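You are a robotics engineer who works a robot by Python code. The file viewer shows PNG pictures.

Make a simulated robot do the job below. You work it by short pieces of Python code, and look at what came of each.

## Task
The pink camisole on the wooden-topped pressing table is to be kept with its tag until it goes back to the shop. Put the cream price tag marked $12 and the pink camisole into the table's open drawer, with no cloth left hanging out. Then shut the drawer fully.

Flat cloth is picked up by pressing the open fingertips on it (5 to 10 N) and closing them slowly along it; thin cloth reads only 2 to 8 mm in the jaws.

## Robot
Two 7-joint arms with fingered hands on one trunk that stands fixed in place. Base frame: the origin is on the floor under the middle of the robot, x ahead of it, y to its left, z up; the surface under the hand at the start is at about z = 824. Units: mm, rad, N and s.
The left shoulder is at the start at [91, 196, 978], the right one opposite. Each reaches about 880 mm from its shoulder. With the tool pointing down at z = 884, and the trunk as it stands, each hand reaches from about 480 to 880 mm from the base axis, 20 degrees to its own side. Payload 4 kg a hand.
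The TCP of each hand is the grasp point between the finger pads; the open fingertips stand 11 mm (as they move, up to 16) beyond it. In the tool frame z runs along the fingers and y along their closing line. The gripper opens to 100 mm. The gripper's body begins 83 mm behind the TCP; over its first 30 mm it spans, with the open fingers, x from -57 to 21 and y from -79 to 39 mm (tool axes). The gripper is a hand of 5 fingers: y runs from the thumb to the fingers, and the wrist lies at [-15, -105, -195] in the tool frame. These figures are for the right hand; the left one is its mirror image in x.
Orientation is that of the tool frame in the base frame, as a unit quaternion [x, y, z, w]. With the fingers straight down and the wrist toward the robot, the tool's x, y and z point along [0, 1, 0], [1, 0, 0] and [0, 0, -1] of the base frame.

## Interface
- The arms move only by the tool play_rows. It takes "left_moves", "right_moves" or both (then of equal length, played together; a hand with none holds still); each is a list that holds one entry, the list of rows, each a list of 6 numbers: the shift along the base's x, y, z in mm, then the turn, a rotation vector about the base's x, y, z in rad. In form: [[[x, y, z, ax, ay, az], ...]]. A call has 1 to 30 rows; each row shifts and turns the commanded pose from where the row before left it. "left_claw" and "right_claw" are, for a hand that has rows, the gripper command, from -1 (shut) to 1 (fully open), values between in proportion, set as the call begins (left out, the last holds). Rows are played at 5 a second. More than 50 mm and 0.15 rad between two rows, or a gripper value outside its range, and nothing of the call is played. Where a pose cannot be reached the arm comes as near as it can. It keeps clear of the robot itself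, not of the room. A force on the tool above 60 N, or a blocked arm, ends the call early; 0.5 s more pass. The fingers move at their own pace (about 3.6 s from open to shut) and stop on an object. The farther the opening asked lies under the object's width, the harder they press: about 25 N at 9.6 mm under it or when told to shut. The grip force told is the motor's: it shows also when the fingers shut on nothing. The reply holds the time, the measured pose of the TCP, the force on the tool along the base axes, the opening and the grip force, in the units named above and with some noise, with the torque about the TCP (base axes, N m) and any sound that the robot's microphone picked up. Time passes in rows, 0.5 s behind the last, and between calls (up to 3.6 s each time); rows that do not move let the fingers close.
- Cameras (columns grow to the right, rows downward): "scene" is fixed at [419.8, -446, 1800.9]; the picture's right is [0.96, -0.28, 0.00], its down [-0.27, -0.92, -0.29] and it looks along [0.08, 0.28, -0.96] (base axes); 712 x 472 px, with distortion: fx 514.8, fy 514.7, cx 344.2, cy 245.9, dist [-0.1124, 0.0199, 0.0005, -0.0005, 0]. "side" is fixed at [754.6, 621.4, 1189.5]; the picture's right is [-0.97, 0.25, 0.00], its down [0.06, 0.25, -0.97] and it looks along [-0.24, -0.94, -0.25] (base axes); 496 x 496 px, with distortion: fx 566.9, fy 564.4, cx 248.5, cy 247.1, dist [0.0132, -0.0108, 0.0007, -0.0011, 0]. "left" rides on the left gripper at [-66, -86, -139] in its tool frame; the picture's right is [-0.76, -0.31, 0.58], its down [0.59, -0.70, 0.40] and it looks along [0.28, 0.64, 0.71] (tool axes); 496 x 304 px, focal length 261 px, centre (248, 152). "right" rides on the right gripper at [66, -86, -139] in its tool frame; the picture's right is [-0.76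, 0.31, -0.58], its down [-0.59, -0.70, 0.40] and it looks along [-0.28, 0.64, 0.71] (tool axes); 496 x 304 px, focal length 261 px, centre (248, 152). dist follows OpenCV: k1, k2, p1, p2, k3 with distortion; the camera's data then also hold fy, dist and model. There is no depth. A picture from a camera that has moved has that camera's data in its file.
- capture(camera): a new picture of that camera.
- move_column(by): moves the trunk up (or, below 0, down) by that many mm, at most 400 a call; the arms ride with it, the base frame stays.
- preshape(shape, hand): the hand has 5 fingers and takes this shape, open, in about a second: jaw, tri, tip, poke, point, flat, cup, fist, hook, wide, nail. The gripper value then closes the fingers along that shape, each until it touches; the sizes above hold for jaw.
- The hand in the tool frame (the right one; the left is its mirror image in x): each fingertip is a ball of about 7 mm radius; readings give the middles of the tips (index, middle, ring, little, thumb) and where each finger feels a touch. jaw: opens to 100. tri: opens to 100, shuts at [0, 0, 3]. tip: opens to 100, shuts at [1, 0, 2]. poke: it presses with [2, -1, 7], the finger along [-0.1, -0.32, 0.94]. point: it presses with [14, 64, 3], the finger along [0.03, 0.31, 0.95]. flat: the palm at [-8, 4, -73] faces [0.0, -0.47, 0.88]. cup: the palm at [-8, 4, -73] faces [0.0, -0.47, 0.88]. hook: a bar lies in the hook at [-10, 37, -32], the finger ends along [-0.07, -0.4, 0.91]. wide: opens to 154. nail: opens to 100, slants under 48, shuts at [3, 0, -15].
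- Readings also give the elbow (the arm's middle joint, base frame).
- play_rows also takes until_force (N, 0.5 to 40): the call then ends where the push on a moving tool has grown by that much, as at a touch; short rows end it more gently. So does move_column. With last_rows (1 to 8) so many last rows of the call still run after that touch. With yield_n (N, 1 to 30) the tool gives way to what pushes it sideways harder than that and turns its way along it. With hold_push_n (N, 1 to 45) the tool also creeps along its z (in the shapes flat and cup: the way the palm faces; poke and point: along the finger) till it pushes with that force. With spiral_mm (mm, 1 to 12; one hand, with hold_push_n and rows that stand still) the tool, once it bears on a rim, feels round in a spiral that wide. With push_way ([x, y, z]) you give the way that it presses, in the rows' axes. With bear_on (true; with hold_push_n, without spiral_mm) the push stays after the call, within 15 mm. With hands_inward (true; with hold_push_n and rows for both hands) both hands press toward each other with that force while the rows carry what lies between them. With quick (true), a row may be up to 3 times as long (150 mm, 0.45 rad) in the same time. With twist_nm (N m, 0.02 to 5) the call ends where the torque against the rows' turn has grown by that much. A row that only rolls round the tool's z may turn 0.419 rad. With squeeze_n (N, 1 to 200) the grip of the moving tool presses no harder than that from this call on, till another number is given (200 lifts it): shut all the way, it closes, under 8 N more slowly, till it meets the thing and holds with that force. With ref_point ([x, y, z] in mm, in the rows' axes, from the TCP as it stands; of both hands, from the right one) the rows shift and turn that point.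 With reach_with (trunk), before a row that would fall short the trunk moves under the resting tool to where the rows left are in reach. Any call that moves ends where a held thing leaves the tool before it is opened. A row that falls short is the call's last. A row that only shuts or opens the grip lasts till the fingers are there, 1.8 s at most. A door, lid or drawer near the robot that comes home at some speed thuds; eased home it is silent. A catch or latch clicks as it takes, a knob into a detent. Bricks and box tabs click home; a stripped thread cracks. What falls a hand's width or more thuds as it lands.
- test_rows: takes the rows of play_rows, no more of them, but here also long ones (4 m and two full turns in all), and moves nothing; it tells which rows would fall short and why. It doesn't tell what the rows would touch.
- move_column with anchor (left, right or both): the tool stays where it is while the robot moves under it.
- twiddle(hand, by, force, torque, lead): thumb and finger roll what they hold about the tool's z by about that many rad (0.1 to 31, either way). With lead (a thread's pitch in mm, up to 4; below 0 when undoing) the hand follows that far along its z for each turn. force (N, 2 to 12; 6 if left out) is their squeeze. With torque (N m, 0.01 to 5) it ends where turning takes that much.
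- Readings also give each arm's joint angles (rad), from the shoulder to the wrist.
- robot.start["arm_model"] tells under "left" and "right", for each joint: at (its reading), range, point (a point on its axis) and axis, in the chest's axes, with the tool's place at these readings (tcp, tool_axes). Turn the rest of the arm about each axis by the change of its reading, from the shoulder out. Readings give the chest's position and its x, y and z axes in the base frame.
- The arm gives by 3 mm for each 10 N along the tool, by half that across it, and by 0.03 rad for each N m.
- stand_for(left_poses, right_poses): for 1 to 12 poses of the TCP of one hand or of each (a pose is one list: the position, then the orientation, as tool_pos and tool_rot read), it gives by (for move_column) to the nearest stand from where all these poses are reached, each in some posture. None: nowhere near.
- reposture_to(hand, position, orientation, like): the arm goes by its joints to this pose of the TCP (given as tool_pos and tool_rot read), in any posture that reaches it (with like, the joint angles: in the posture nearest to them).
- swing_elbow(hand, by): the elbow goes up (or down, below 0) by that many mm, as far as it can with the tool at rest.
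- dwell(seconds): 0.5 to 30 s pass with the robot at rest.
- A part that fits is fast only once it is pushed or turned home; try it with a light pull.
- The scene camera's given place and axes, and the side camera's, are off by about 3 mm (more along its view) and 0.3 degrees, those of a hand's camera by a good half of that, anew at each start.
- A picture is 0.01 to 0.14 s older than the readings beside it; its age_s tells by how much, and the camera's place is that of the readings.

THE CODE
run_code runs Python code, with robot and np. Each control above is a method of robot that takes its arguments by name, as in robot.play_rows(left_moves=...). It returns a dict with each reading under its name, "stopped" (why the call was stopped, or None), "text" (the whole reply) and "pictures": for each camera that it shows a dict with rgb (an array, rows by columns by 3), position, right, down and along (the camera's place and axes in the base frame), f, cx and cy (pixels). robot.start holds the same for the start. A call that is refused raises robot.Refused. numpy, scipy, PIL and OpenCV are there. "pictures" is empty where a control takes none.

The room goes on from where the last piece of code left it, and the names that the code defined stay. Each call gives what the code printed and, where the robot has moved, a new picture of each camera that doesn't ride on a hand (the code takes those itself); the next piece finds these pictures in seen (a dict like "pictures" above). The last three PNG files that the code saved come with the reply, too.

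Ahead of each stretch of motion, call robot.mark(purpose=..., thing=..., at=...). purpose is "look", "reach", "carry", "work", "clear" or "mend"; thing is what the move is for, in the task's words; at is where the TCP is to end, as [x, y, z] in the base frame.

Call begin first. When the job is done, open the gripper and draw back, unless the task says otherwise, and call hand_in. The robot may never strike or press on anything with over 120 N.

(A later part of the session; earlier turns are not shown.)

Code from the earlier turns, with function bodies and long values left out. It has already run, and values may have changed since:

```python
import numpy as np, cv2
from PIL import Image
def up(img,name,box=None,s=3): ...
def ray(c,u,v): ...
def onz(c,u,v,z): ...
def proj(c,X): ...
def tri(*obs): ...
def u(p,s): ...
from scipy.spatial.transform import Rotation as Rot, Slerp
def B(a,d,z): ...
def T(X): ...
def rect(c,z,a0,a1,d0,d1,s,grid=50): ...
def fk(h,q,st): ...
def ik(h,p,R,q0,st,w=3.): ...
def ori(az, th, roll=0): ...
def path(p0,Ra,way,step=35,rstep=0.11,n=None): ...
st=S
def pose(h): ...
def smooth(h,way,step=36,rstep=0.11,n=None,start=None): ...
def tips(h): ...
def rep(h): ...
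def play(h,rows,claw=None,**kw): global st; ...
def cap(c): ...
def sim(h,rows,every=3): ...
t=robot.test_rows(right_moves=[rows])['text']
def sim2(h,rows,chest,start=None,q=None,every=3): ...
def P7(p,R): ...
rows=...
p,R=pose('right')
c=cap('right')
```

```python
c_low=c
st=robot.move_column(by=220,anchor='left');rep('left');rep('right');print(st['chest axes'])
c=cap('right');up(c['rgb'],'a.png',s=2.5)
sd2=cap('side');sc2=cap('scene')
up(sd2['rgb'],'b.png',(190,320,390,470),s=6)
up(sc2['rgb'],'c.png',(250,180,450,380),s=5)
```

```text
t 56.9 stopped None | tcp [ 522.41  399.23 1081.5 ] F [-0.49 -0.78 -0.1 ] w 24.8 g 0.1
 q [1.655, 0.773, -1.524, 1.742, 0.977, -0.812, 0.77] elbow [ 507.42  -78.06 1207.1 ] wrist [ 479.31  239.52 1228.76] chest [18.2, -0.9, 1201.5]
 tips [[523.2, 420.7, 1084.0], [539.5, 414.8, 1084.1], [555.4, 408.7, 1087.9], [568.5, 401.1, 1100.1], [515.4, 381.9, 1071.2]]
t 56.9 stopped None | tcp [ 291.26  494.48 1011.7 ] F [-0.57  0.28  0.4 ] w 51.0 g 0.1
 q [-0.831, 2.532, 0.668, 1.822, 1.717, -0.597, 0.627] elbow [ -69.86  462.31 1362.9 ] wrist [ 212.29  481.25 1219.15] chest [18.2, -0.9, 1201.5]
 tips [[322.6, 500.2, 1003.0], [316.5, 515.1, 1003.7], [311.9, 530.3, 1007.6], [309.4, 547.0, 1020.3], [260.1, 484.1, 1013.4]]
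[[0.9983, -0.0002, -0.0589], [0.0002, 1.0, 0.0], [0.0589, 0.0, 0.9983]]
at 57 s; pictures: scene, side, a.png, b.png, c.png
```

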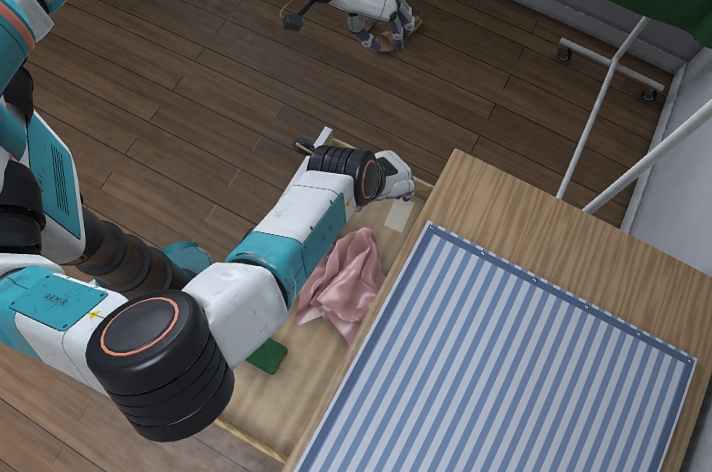

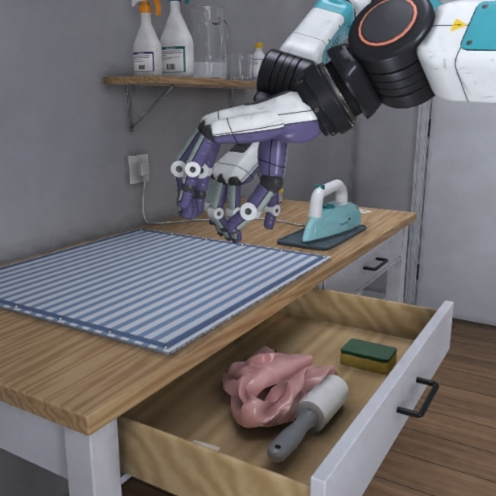

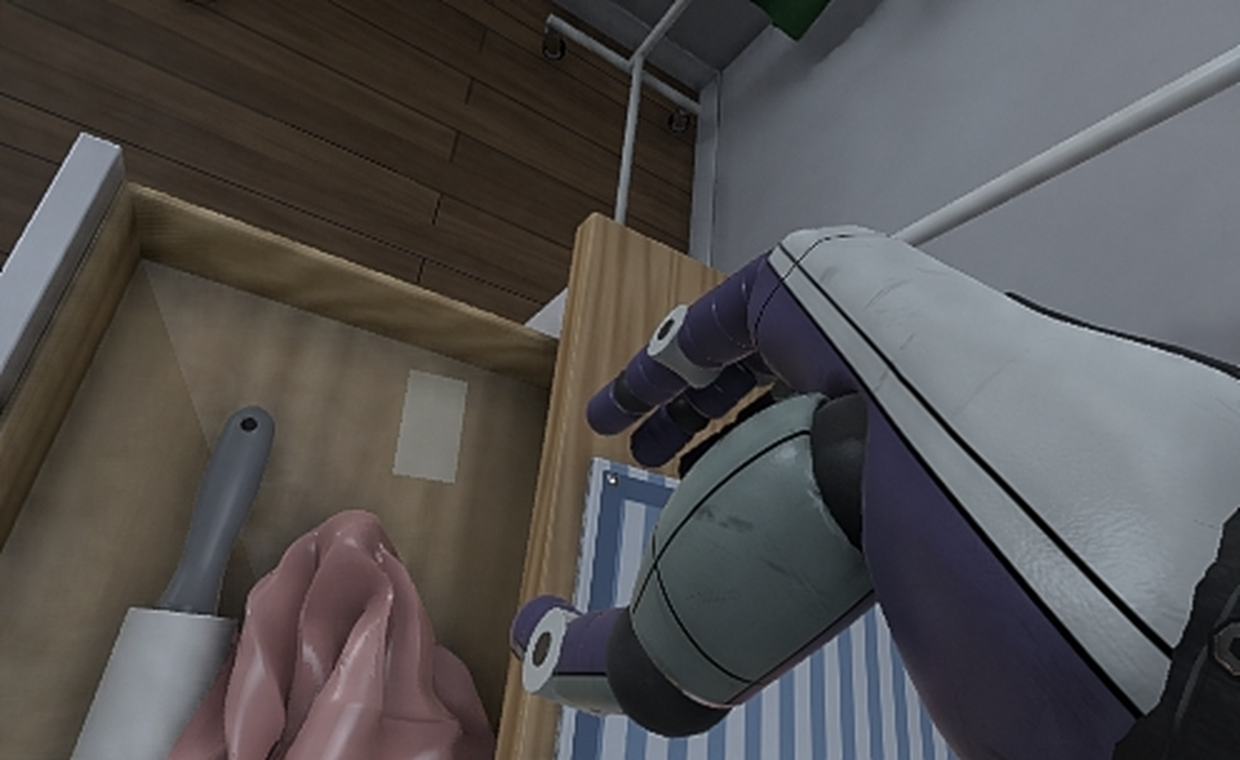

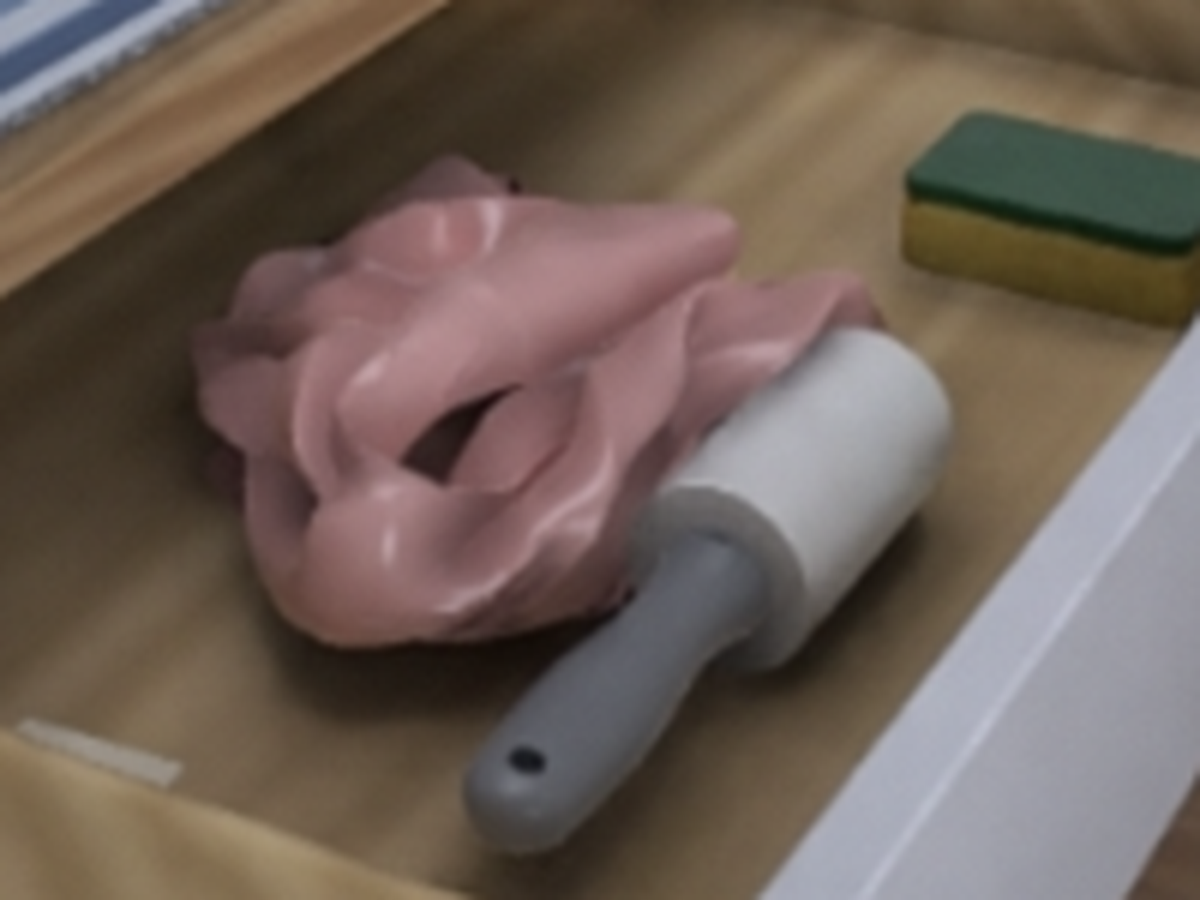

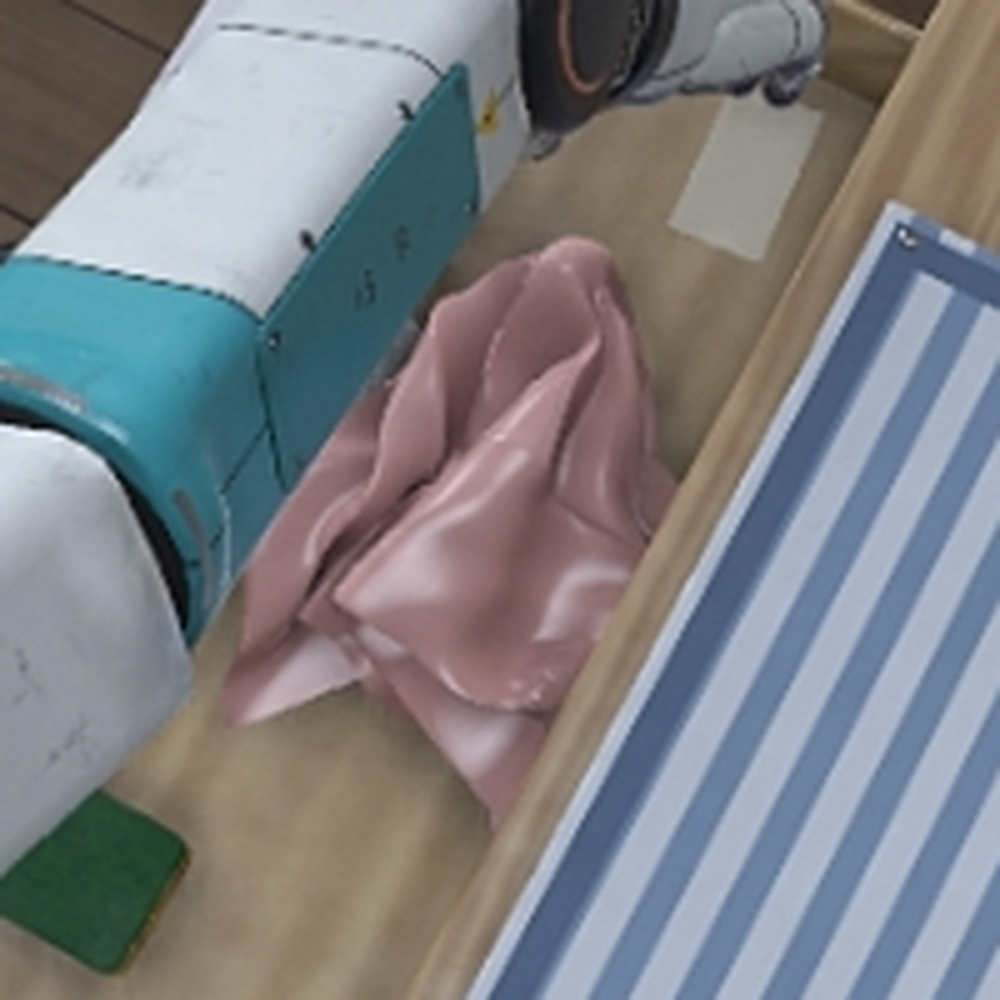

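```python
def usd(p): a=u(p,6);return (a[0]+190,a[1]+320)
def usc(p): a=u(p,5);return (a[0]+250,a[1]+180)
for k,(a,b) in {'lobe tip':((335,598),(735,225)),'ridge front':((598,345),(345,405)),'front':((575,243),(375,560)),'corner R':((232,722),(865,280)),'far':((497,830),(455,155)),'ridge mid':((510,450),(470,290)),'second':((435,305),(600,510))}.items():
    X,e=tri((sc2,*usc(a)),(sd2,*usd(b)));print(k,T(X),np.array(e))
print('ridge front (hand+scene)',T(tri((sc2,*usc((598,345))),(c,*u((388,592),2.5)),(sd2,*usd((345,405))))[0]))
# upper bound of the height along the top ridge: where each scene ray leaves the side silhouette
im=np.array(Image.open('b.png'))
for a in ((598,345),(555,400),(510,450),(450,500),(390,550),(345,595),(480,570),(580,600),(500,690)):
    for z,col in ((750,(0,255,0)),(770,(255,255,0)),(790,(255,0,0))):
        q=proj(sd2,onz(sc2,*usc(a),z))[0];cv2.circle(im,(int((q[0]-190+.5)*6),int((q[1]-320+.5)*6)),4,col,-1)
Image.fromarray(im).save('b.png')
Rh=ori(-45,30)
rows=smooth('left',[(B(350,245,900),ori(-38,25)),(B(170,220,765),Rh),(B(136,222,720),Rh),(B(136,545,720),Rh)],step=42)
sim('left',rows)
```

```text
lobe tip [133.23 462.37 751.77] [1.6 1.6]
ridge front [281.86 506.56 751.34] [1.85 1.85]
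front [322.27 474.28 736.71] [2.14 2.14]
corner R [ 71.63 445.07 712.04] [1.21 1.21]
far [ 87.16 572.3  730.2 ] [5.78 5.78]
ridge mid [222.54 498.89 760.39] [0.77 0.77]
second [269.51 436.   735.24] [0.05 0.05]
ridge front (hand+scene) [281.71 505.31 750.83]
0 [ 516.  389. 1073.] [ 1.64  0.81 -1.53  1.79  0.95 -0.8   0.79] 0.0 el [ 509.  -89. 1204.] j5 [ 518.   16. 1209.] wr [ 476.  227. 1220.] ax6 [-0.79 -0.13 -0.59]
3 [ 458.  315. 1005.] [ 1.45  1.02 -1.53  2.13  0.66 -0.73  0.95] 0.0 el [ 504. -164. 1165.] j5 [ 500.  -58. 1156.] wr [ 431.  146. 1146.] ax6 [-0.67 -0.26 -0.7 ]
6 [382. 257. 930.] [ 1.15  1.12 -1.54  2.35  0.21 -0.69  1.14] 0.0 el [ 485. -210. 1120.] j5 [ 465. -110. 1093.] wr [ 370.   81. 1064.] ax6 [-0.49 -0.37 -0.79]
9 [293. 233. 857.] [ 0.81  1.03 -1.56  2.39 -0.28 -0.75  1.28] 0.0 el [ 460. -212. 1053.] j5 [ 419. -121. 1016.] wr [293.  51. 984.] ax6 [-0.33 -0.4  -0.86]
12 [191. 221. 785.] [ 0.52  0.84 -1.63  2.28 -0.7  -0.8   1.35] 0.0 el [ 409. -199.  974.] j5 [ 351. -121.  933.] wr [203.  33. 903.] ax6 [-0.23 -0.39 -0.89]
15 [136. 228. 720.] [ 0.39  0.67 -1.65  2.05 -0.91 -0.78  1.45] 0.0 el [ 363. -180.  927.] j5 [ 302. -108.  878.] wr [151.  40. 836.] ax6 [-0.12 -0.39 -0.91]
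18 [136. 310. 720.] [ 0.51  0.49 -1.62  1.9  -0.73 -0.77  1.38] 0.0 el [ 356. -110.  914.] j5 [298. -32. 870.] wr [151. 122. 836.] ax6 [-0.19 -0.38 -0.9 ]
21 [136. 474. 720.] [ 0.7   0.11 -1.57  1.43 -0.51 -0.63  1.36] 0.0 el [316.  28. 924.] j5 [275. 115. 880.] wr [151. 286. 836.] ax6 [-0.21 -0.38 -0.9 ]
23 [136. 545. 720.] [ 0.76 -0.08 -1.54  1.11 -0.49 -0.5   1.39] 0.0 el [279.  85. 942.] j5 [252. 175. 893.] wr [151. 356. 836.] ax6 [-0.18 -0.38 -0.91]
every row is in reach
left fingertips at the last pose, as now bent (base frame): [[491.0, -309.0, 728.0], [503.0, -297.0, 728.0], [514.0, -285.0, 731.0], [522.0, -270.0, 743.0], [470.0, -279.0, 708.0]]
at 57 s; pictures: scene, side, b.png
```

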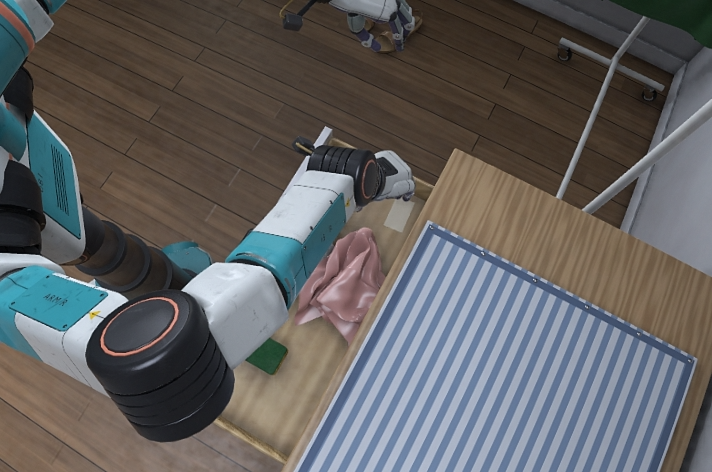

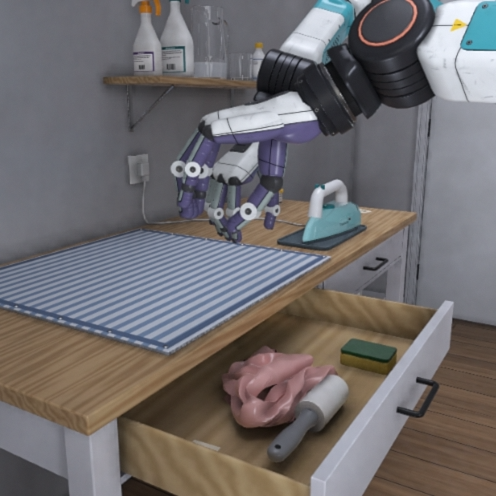

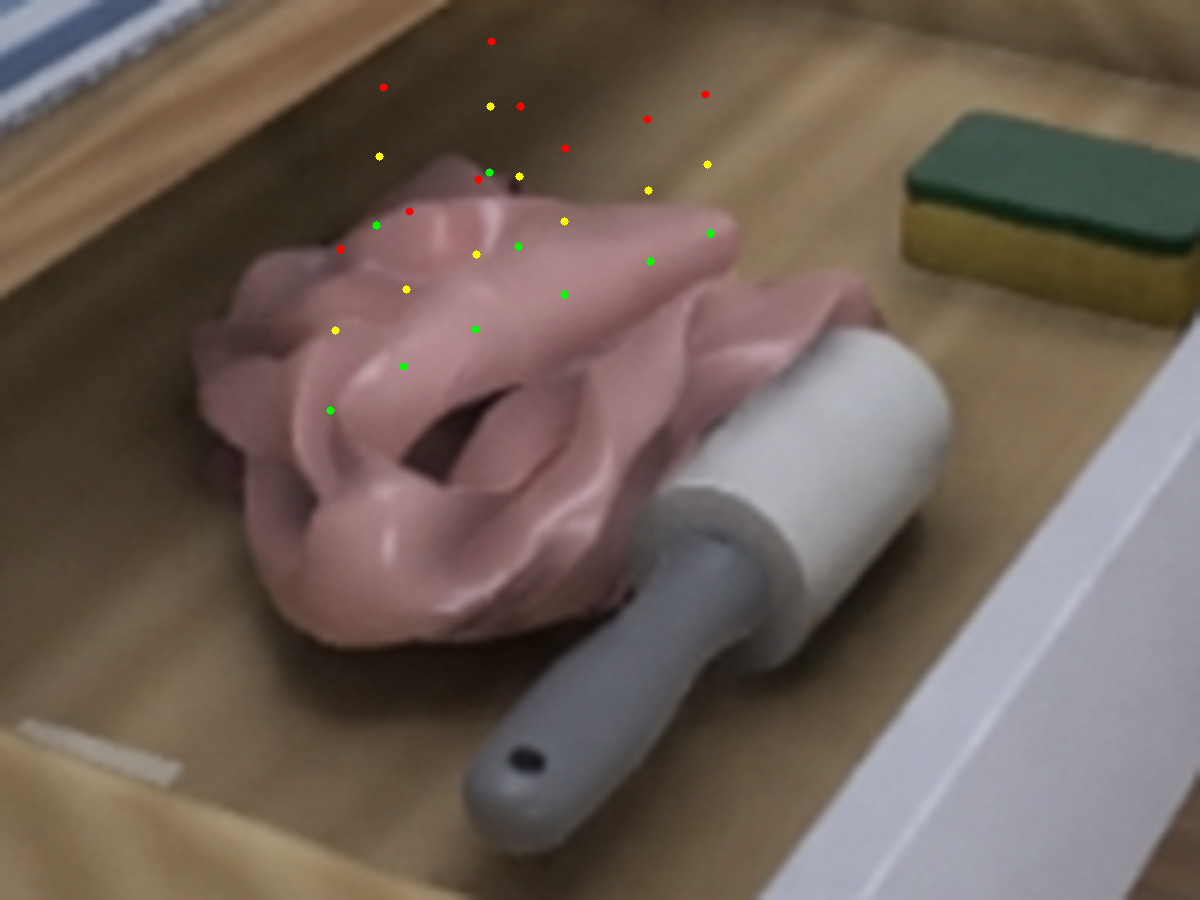

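```python
Rh=ori(-45,38);ph=B(136,220,714)
rows=smooth('left',[(B(355,245,895),ori(-38,28)),(B(185,220,755),Rh),(ph,Rh)],step=38)
t=robot.test_rows(left_moves=[rows+[list(map(float,np.r_[B(0,330,0),0,0,0]))]])['text'];print(t)
if 'every row is in reach' in t:
    robot.mark(purpose='reach',thing='drawer',at=list(map(float,ph)))
    play('left',rows,claw=-1,squeeze_n=10)
    c=cap('left');up(c['rgb'],'a.png',s=2.5)
    up(cap('side')['rgb'],'b.png',(330,300,496,470),s=6)
```

```text
every row is in reach
left fingertips at the last pose, as now bent (base frame): [[493.0, -312.0, 725.0], [505.0, -299.0, 725.0], [516.0, -287.0, 728.0], [522.0, -272.0, 739.0], [474.0, -284.0, 700.0]]
t 61.1 stopped None | tcp [132.79 220.76 716.3 ] F [ 0.    0.14 -0.3 ] w 0.0 g 3.0
 q [0.241, 0.674, -1.553, 1.967, -1.285, -0.691, 1.684] elbow [ 339.69 -211.14  915.8 ] wrist [145.95  19.07 806.78] chest [18.1, -0.6, 1203.1]
 tips [[126.9, 228.0, 720.0], [144.4, 226.0, 715.3], [159.7, 223.9, 717.3], [174.9, 217.5, 730.3], [132.6, 219.5, 713.0]]
  left joints allow a turn about the tool's z of [4.712, -0.524]
at 61 s; pictures: scene, side, a.png, b.png
```

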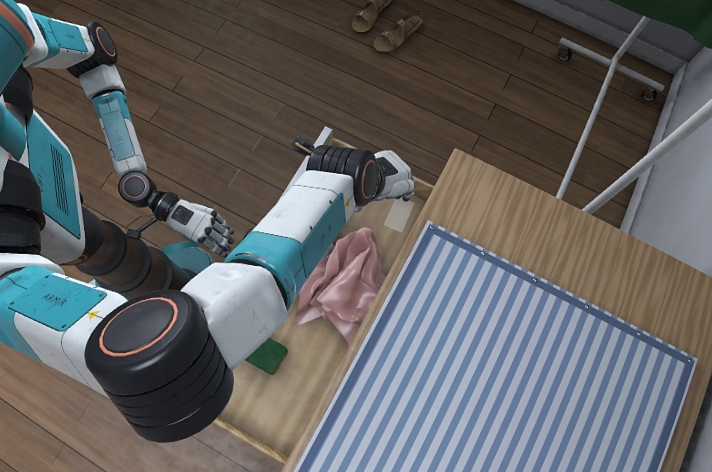

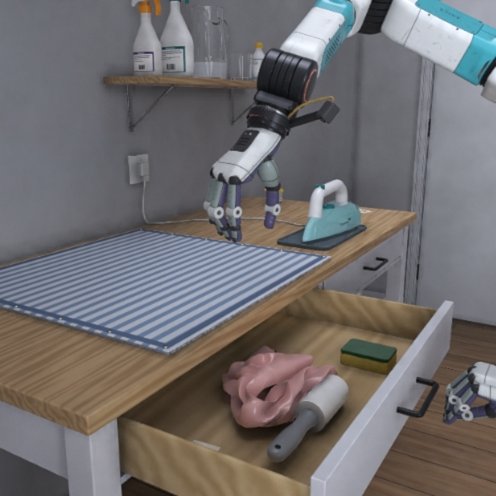

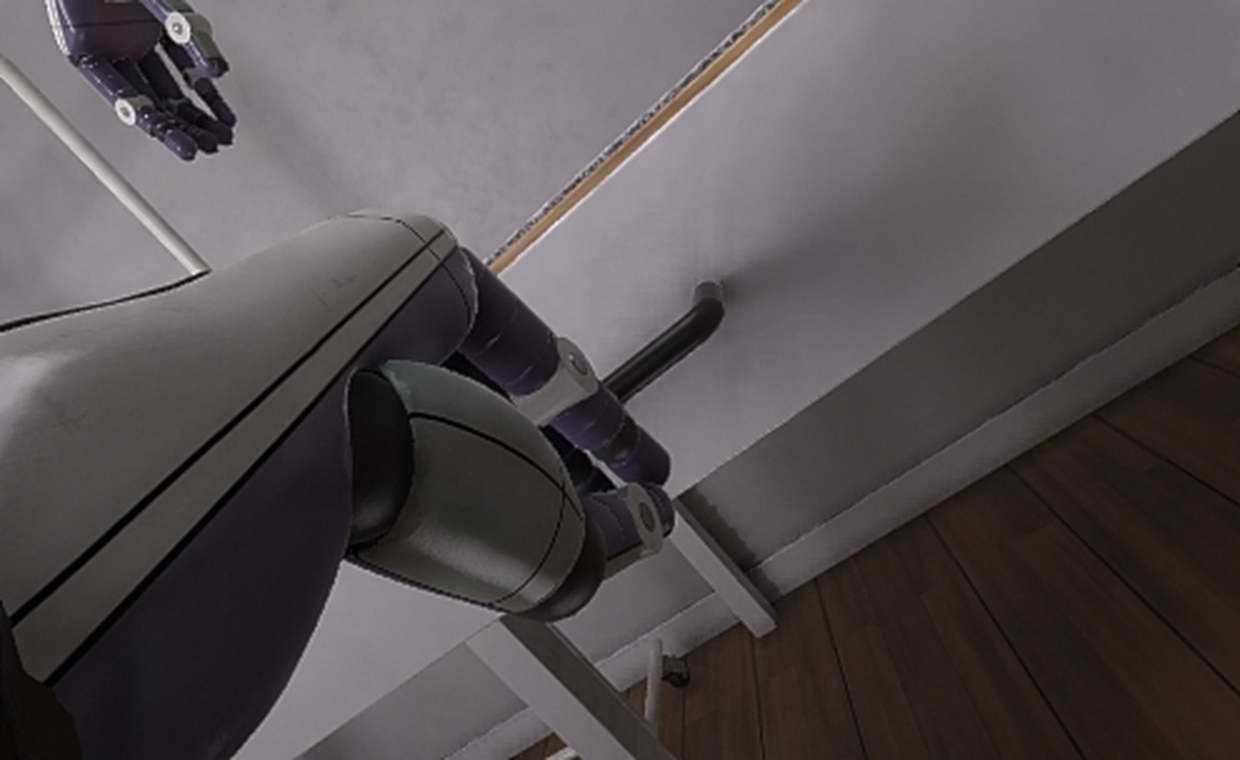

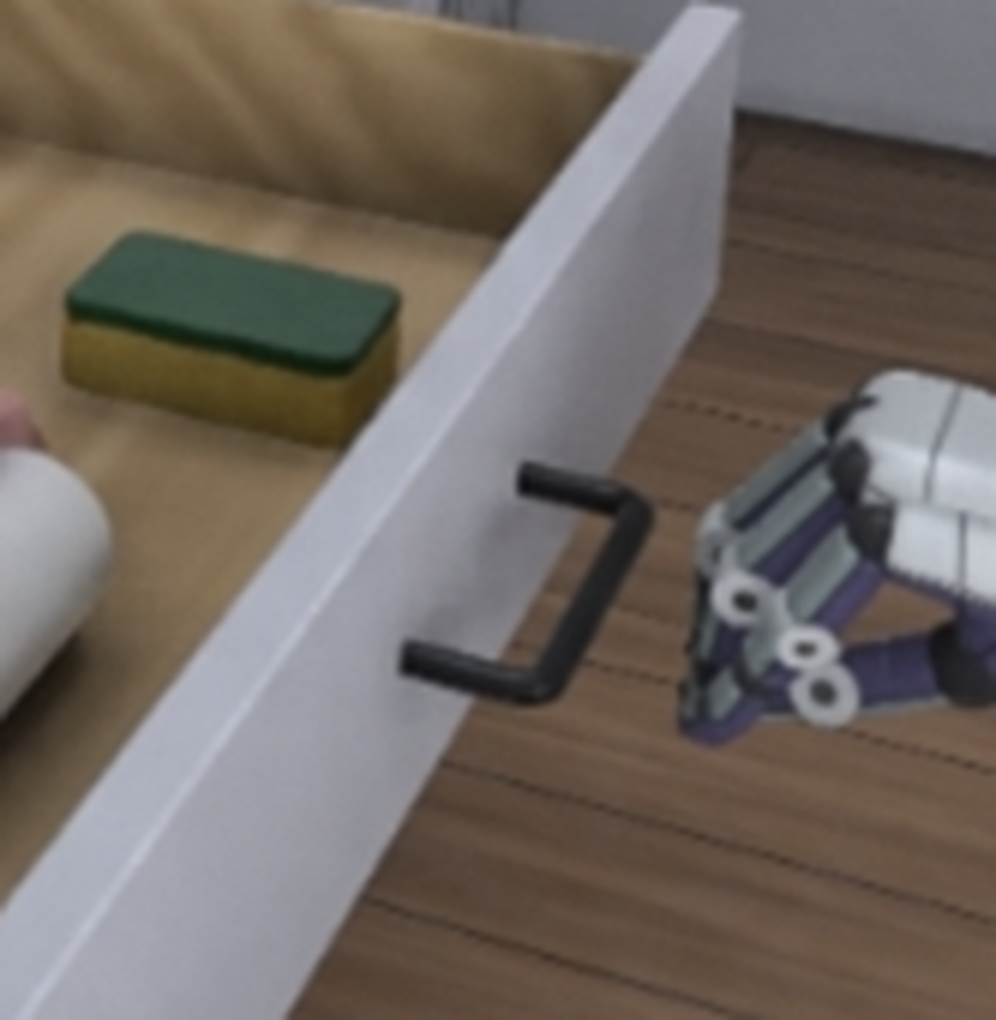

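```python
def drows(ds): return [list(map(float,np.r_[B(0,d,0),0,0,0])) for d in ds]
robot.mark(purpose='work',thing='drawer',at=list(map(float,B(134,536,715))))
play('left',drows([5,5,4,4,4,5,6,7]+[8]*8+[6,3]),squeeze_n=25)
up(cap('side')['rgb'],'b.png',(100,230,496,496),s=3.5)
c=cap('right');up(c['rgb'],'a.png',s=2.5)
```

```text
t 65.2 stopped None | tcp [135.06 332.48 716.8 ] F [-1.7  -4.95  1.4 ] w 0.0 g 3.1
 q [0.382, 0.435, -1.497, 1.765, -1.044, -0.623, 1.56] elbow [ 323.43 -117.24  895.2 ] wrist [149.22 130.18 803.14] chest [17.2, -0.2, 1202.2]
 tips [[129.2, 339.8, 720.5], [145.8, 335.6, 715.6], [162.0, 335.6, 717.8], [177.2, 329.2, 730.8], [134.9, 331.2, 713.5]]
  left_touch [None, [11.0, 22.2, -10.1], None, None, None]
  left joints allow a turn about the tool's z of [2.094, -1.396]
at 65 s; pictures: scene, side, b.png, a.png
```

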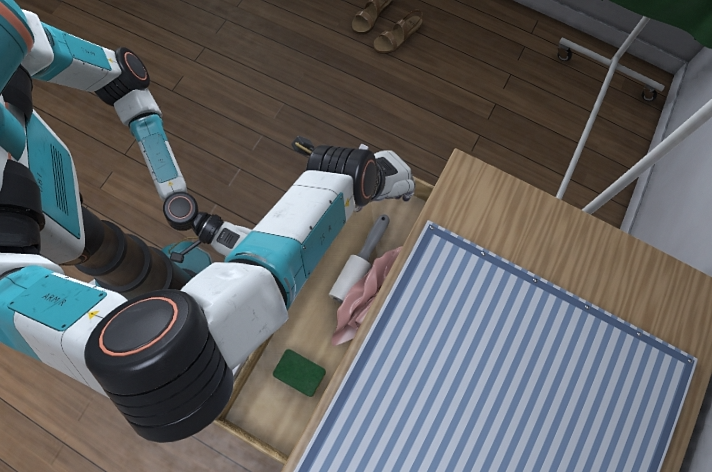

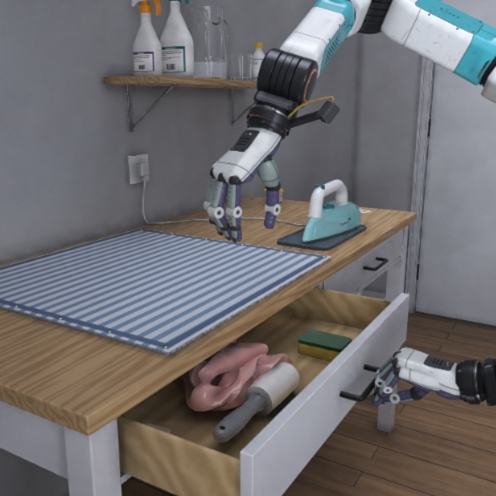

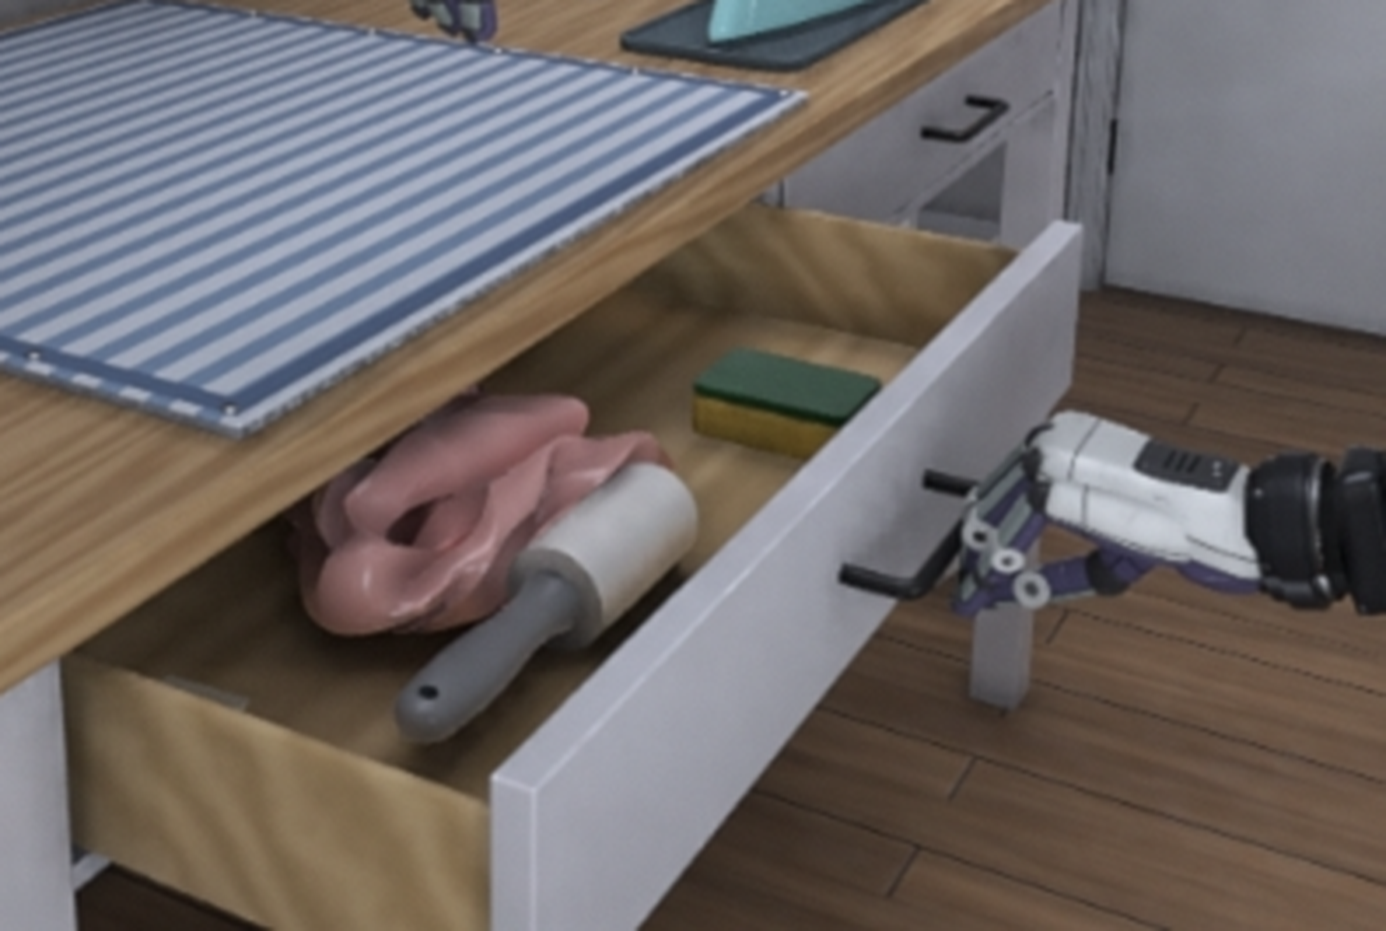

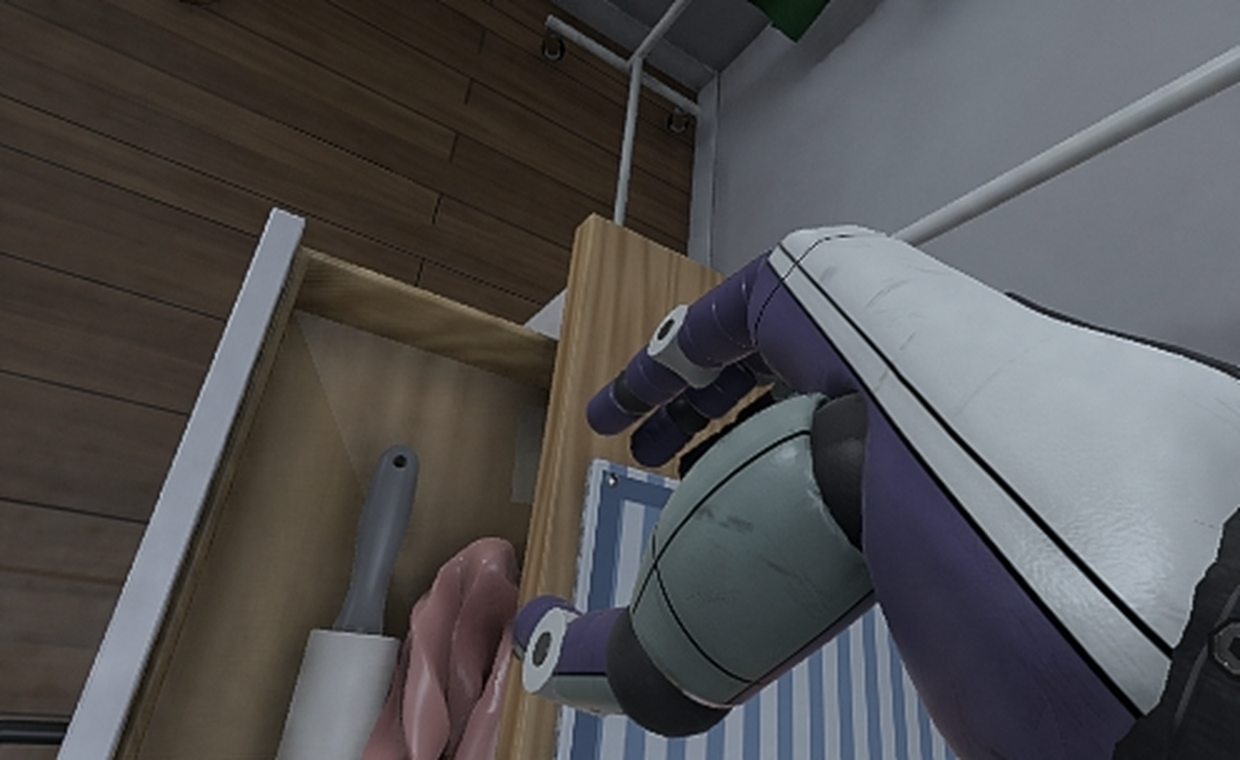

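```python
print('front now',T(onz(c,*u((273,209),2.5),789)))
play('left',drows([4,8]+[12]*12+[9,5]))
if not st['stopped']:
    play('left',drows([4]*4+[2.5]*12),until_force=10)
print(st['text'])
up(cap('side')['rgb'],'b.png',(50,210,440,496),s=3.5)
c=cap('left');up(c['rgb'],'a.png',s=2.5)
```

```text
front now [473.05 382.01 789.  ]
t 68.7 stopped None | tcp [134.   503.53 715.9 ] F [-0.42 -3.82  0.7 ] w 0.0 g 3.0
 q [0.585, 0.03, -1.44, 1.236, -0.942, -0.473, 1.613] elbow [275.14  28.35 906.3 ] wrist [148.7  299.47 802.89] chest [17.2, -0.3, 1202.1]
 tips [[128.8, 510.6, 718.6], [144.3, 506.8, 713.8], [160.9, 506.6, 716.9], [176.1, 500.1, 729.9], [133.2, 502.7, 711.5]]
  left_touch [None, [11.4, 22.0, -9.6], None, None, None]
  left joints allow a turn about the tool's z of [2.967, -0.698]
t 72.6 stopped stopped in row 16 (left hand): the force on the tool changed by as much as was asked; the commanded pose now lies on the row's line, as far along as the tool got | tcp [133.78 544.33 715.  ] F [-0.21 -7.14  2.9 ] w 0.0 g 3.2
 q [0.654, -0.091, -1.461, 1.037, -1.007, -0.431, 1.749] elbow [256.96  67.46 922.5 ] wrist [147.02 340.59 803.05] chest [17.1, 0.0, 1201.8]
 tips [[128.6, 551.4, 717.7], [144.9, 544.2, 712.2], [160.7, 547.4, 716.0], [175.9, 540.9, 729.0], [133.0, 543.5, 710.6]]
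  left_touch [None, [11.3, 21.3, -11.0], None, None, None]
  left joints allow a turn about the tool's z of [1.92, -0.524]
  stopped in row 16 (left hand) the force on the tool changed by as much as was asked; the commanded pose now lies on the row's line, as far along as the tool got
time_s: 72.6
left_tool_pos: [479.5, -290.3, 715.0]
left_tool_rot: [0.872, 0.363, 0.126, 0.302]
left_ft_force: [-5.2, 4.9, 2.9]
left_ft_torque: [-0.13, -0.11, 0.07]
left_width: 0.0
left_grasp_force: 3.2
left_shape: jaw
left_fingertips: [[-5.2, 7.2, 2.2], [11.1, -1.8, 2.2], [26.9, 3.1, 1.2], [42.1, 6.1, -13.0], [-0.8, -3.4, 2.9]]
left_touch: [-, [11.3, 21.3, -11.0], -, -, -]
left_joint angles: [0.654, -0.091, -1.461, 1.037, -1.007, -0.431, 1.749]
left_elbow: [229.4, 134.0, 922.5]
right_tool_pos: [555.0, -142.4, 1013.7]
right_tool_rot: [0.537, 0.841, -0.058, -0.035]
right_ft_force: [-0.5, -0.3, 0.0]
right_ft_torque: [0.01, -0.01, 0.02]
right_width: 51.0
right_grasp_force: 0.1
right_shape: jaw
right_fingertips: [[5.5, 32.3, 4.2], [-10.6, 31.6, 3.7], [-26.5, 32.0, -0.2], [-43.1, 33.6, -13.1], [-1.0, -32.7, 2.9]]
right_joint angles: [-0.831, 2.532, 0.668, 1.822, 1.716, -0.595, 0.628]
right_elbow: [280.7, -379.5, 1368.2]
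left joints allow a turn about the tool's z of: [1.92, -0.524]
trunk travel left (down, up): [-400.0, 347.0]
chest position: [17.1, 0.0, 1201.8]
chest axes: [[0.9983, 0.0, -0.0579], [0.0, 1.0, -0.0003], [0.0579, 0.0003, 0.9983]]
stopped in row 16 (left hand): the force on the tool changed by as much as was asked; the commanded pose now lies on the row's line, as far along as the tool got
at 73 s; pictures: scene, side, b.png, a.png
```

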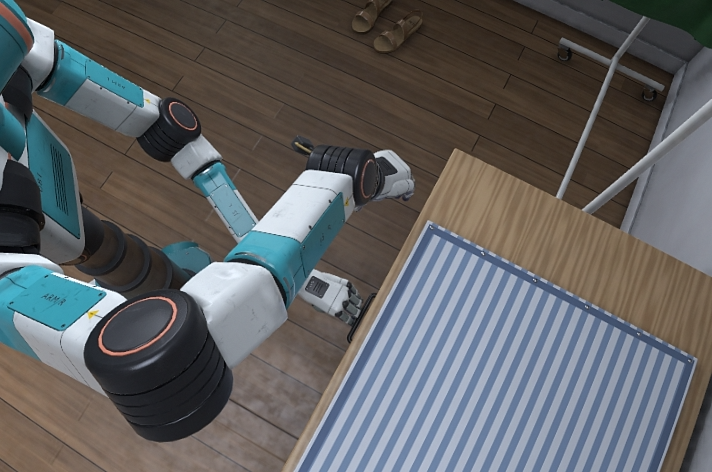

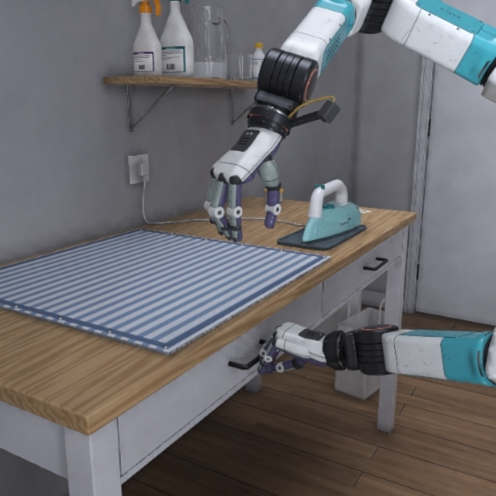

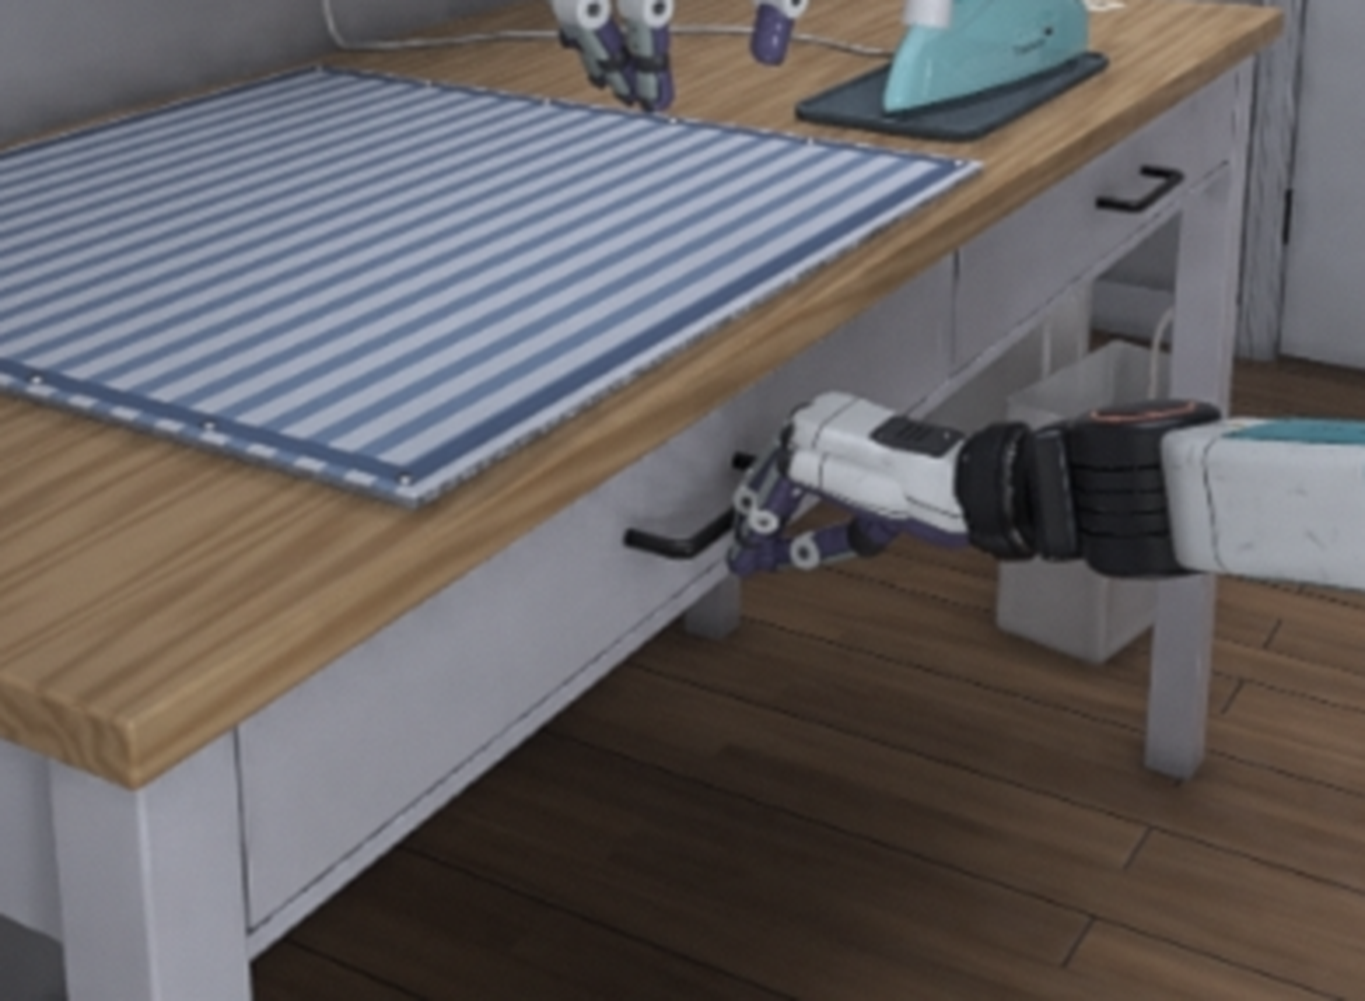

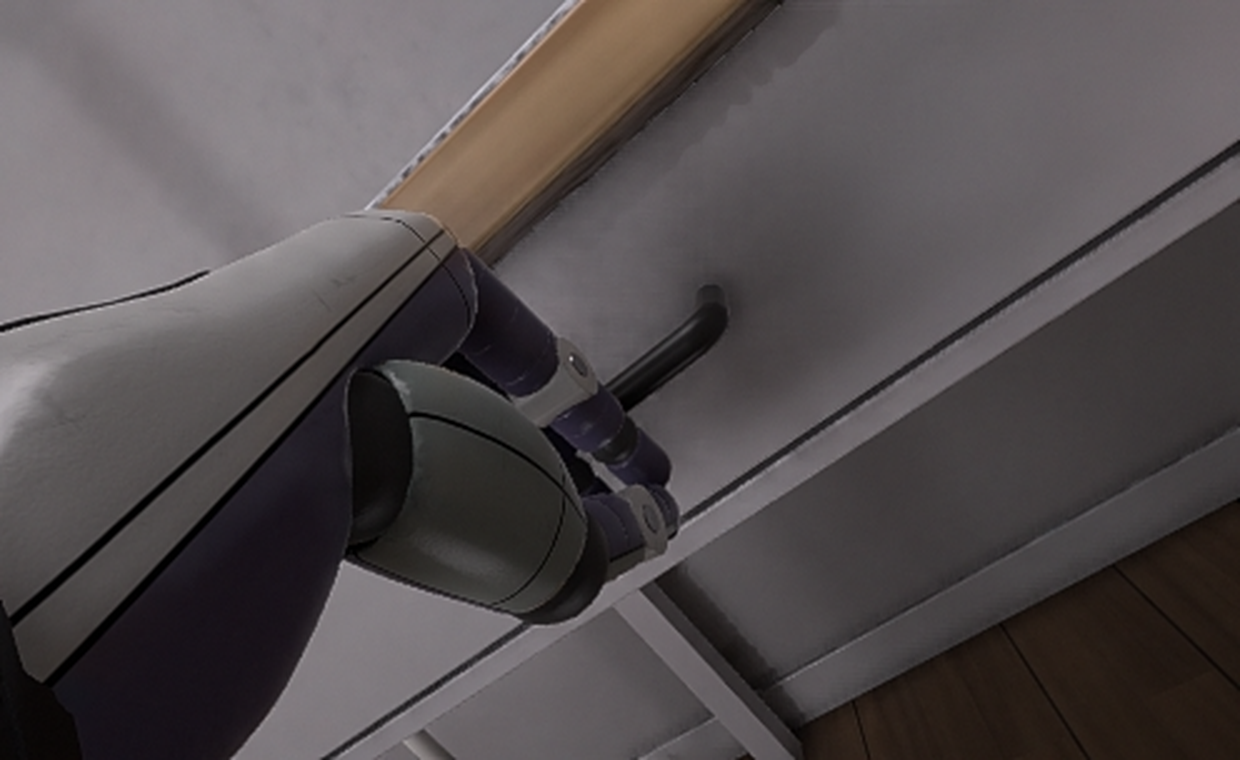

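```python
pe=B(220,370,800)
robot.mark(purpose='clear',thing='drawer',at=list(map(float,pe)))
play('left',smooth('left',[(B(140,480,722),Rh),(pe,ori(-42,30))],step=26),claw=1)
sd3=cap('side');up(sd3['rgb'],'b.png',(50,150,440,496),s=3.5)
up(sd3['rgb'],'c.png',(70,390,190,496),s=8)
c=cap('left');up(c['rgb'],'a.png',s=2.5)
```

```text
t 75.2 stopped None | tcp [222.03 371.94 801.1 ] F [-0.35 -0.07  0.6 ] w 99.2 g 0.1
 q [0.789, 0.525, -1.576, 1.979, -0.361, -0.799, 1.286] elbow [418.18 -68.45 966.5 ] wrist [226.05 182.46 917.66] chest [17.5, 0.0, 1202.2]
 tips [[218.1, 421.2, 828.7], [235.8, 422.5, 827.2], [252.3, 420.9, 829.4], [266.4, 405.9, 845.0], [219.9, 322.6, 769.3]]
  left joints allow a turn about the tool's z of [5.411, -1.92]
at 75 s; pictures: scene, side, b.png, c.png, a.png
```

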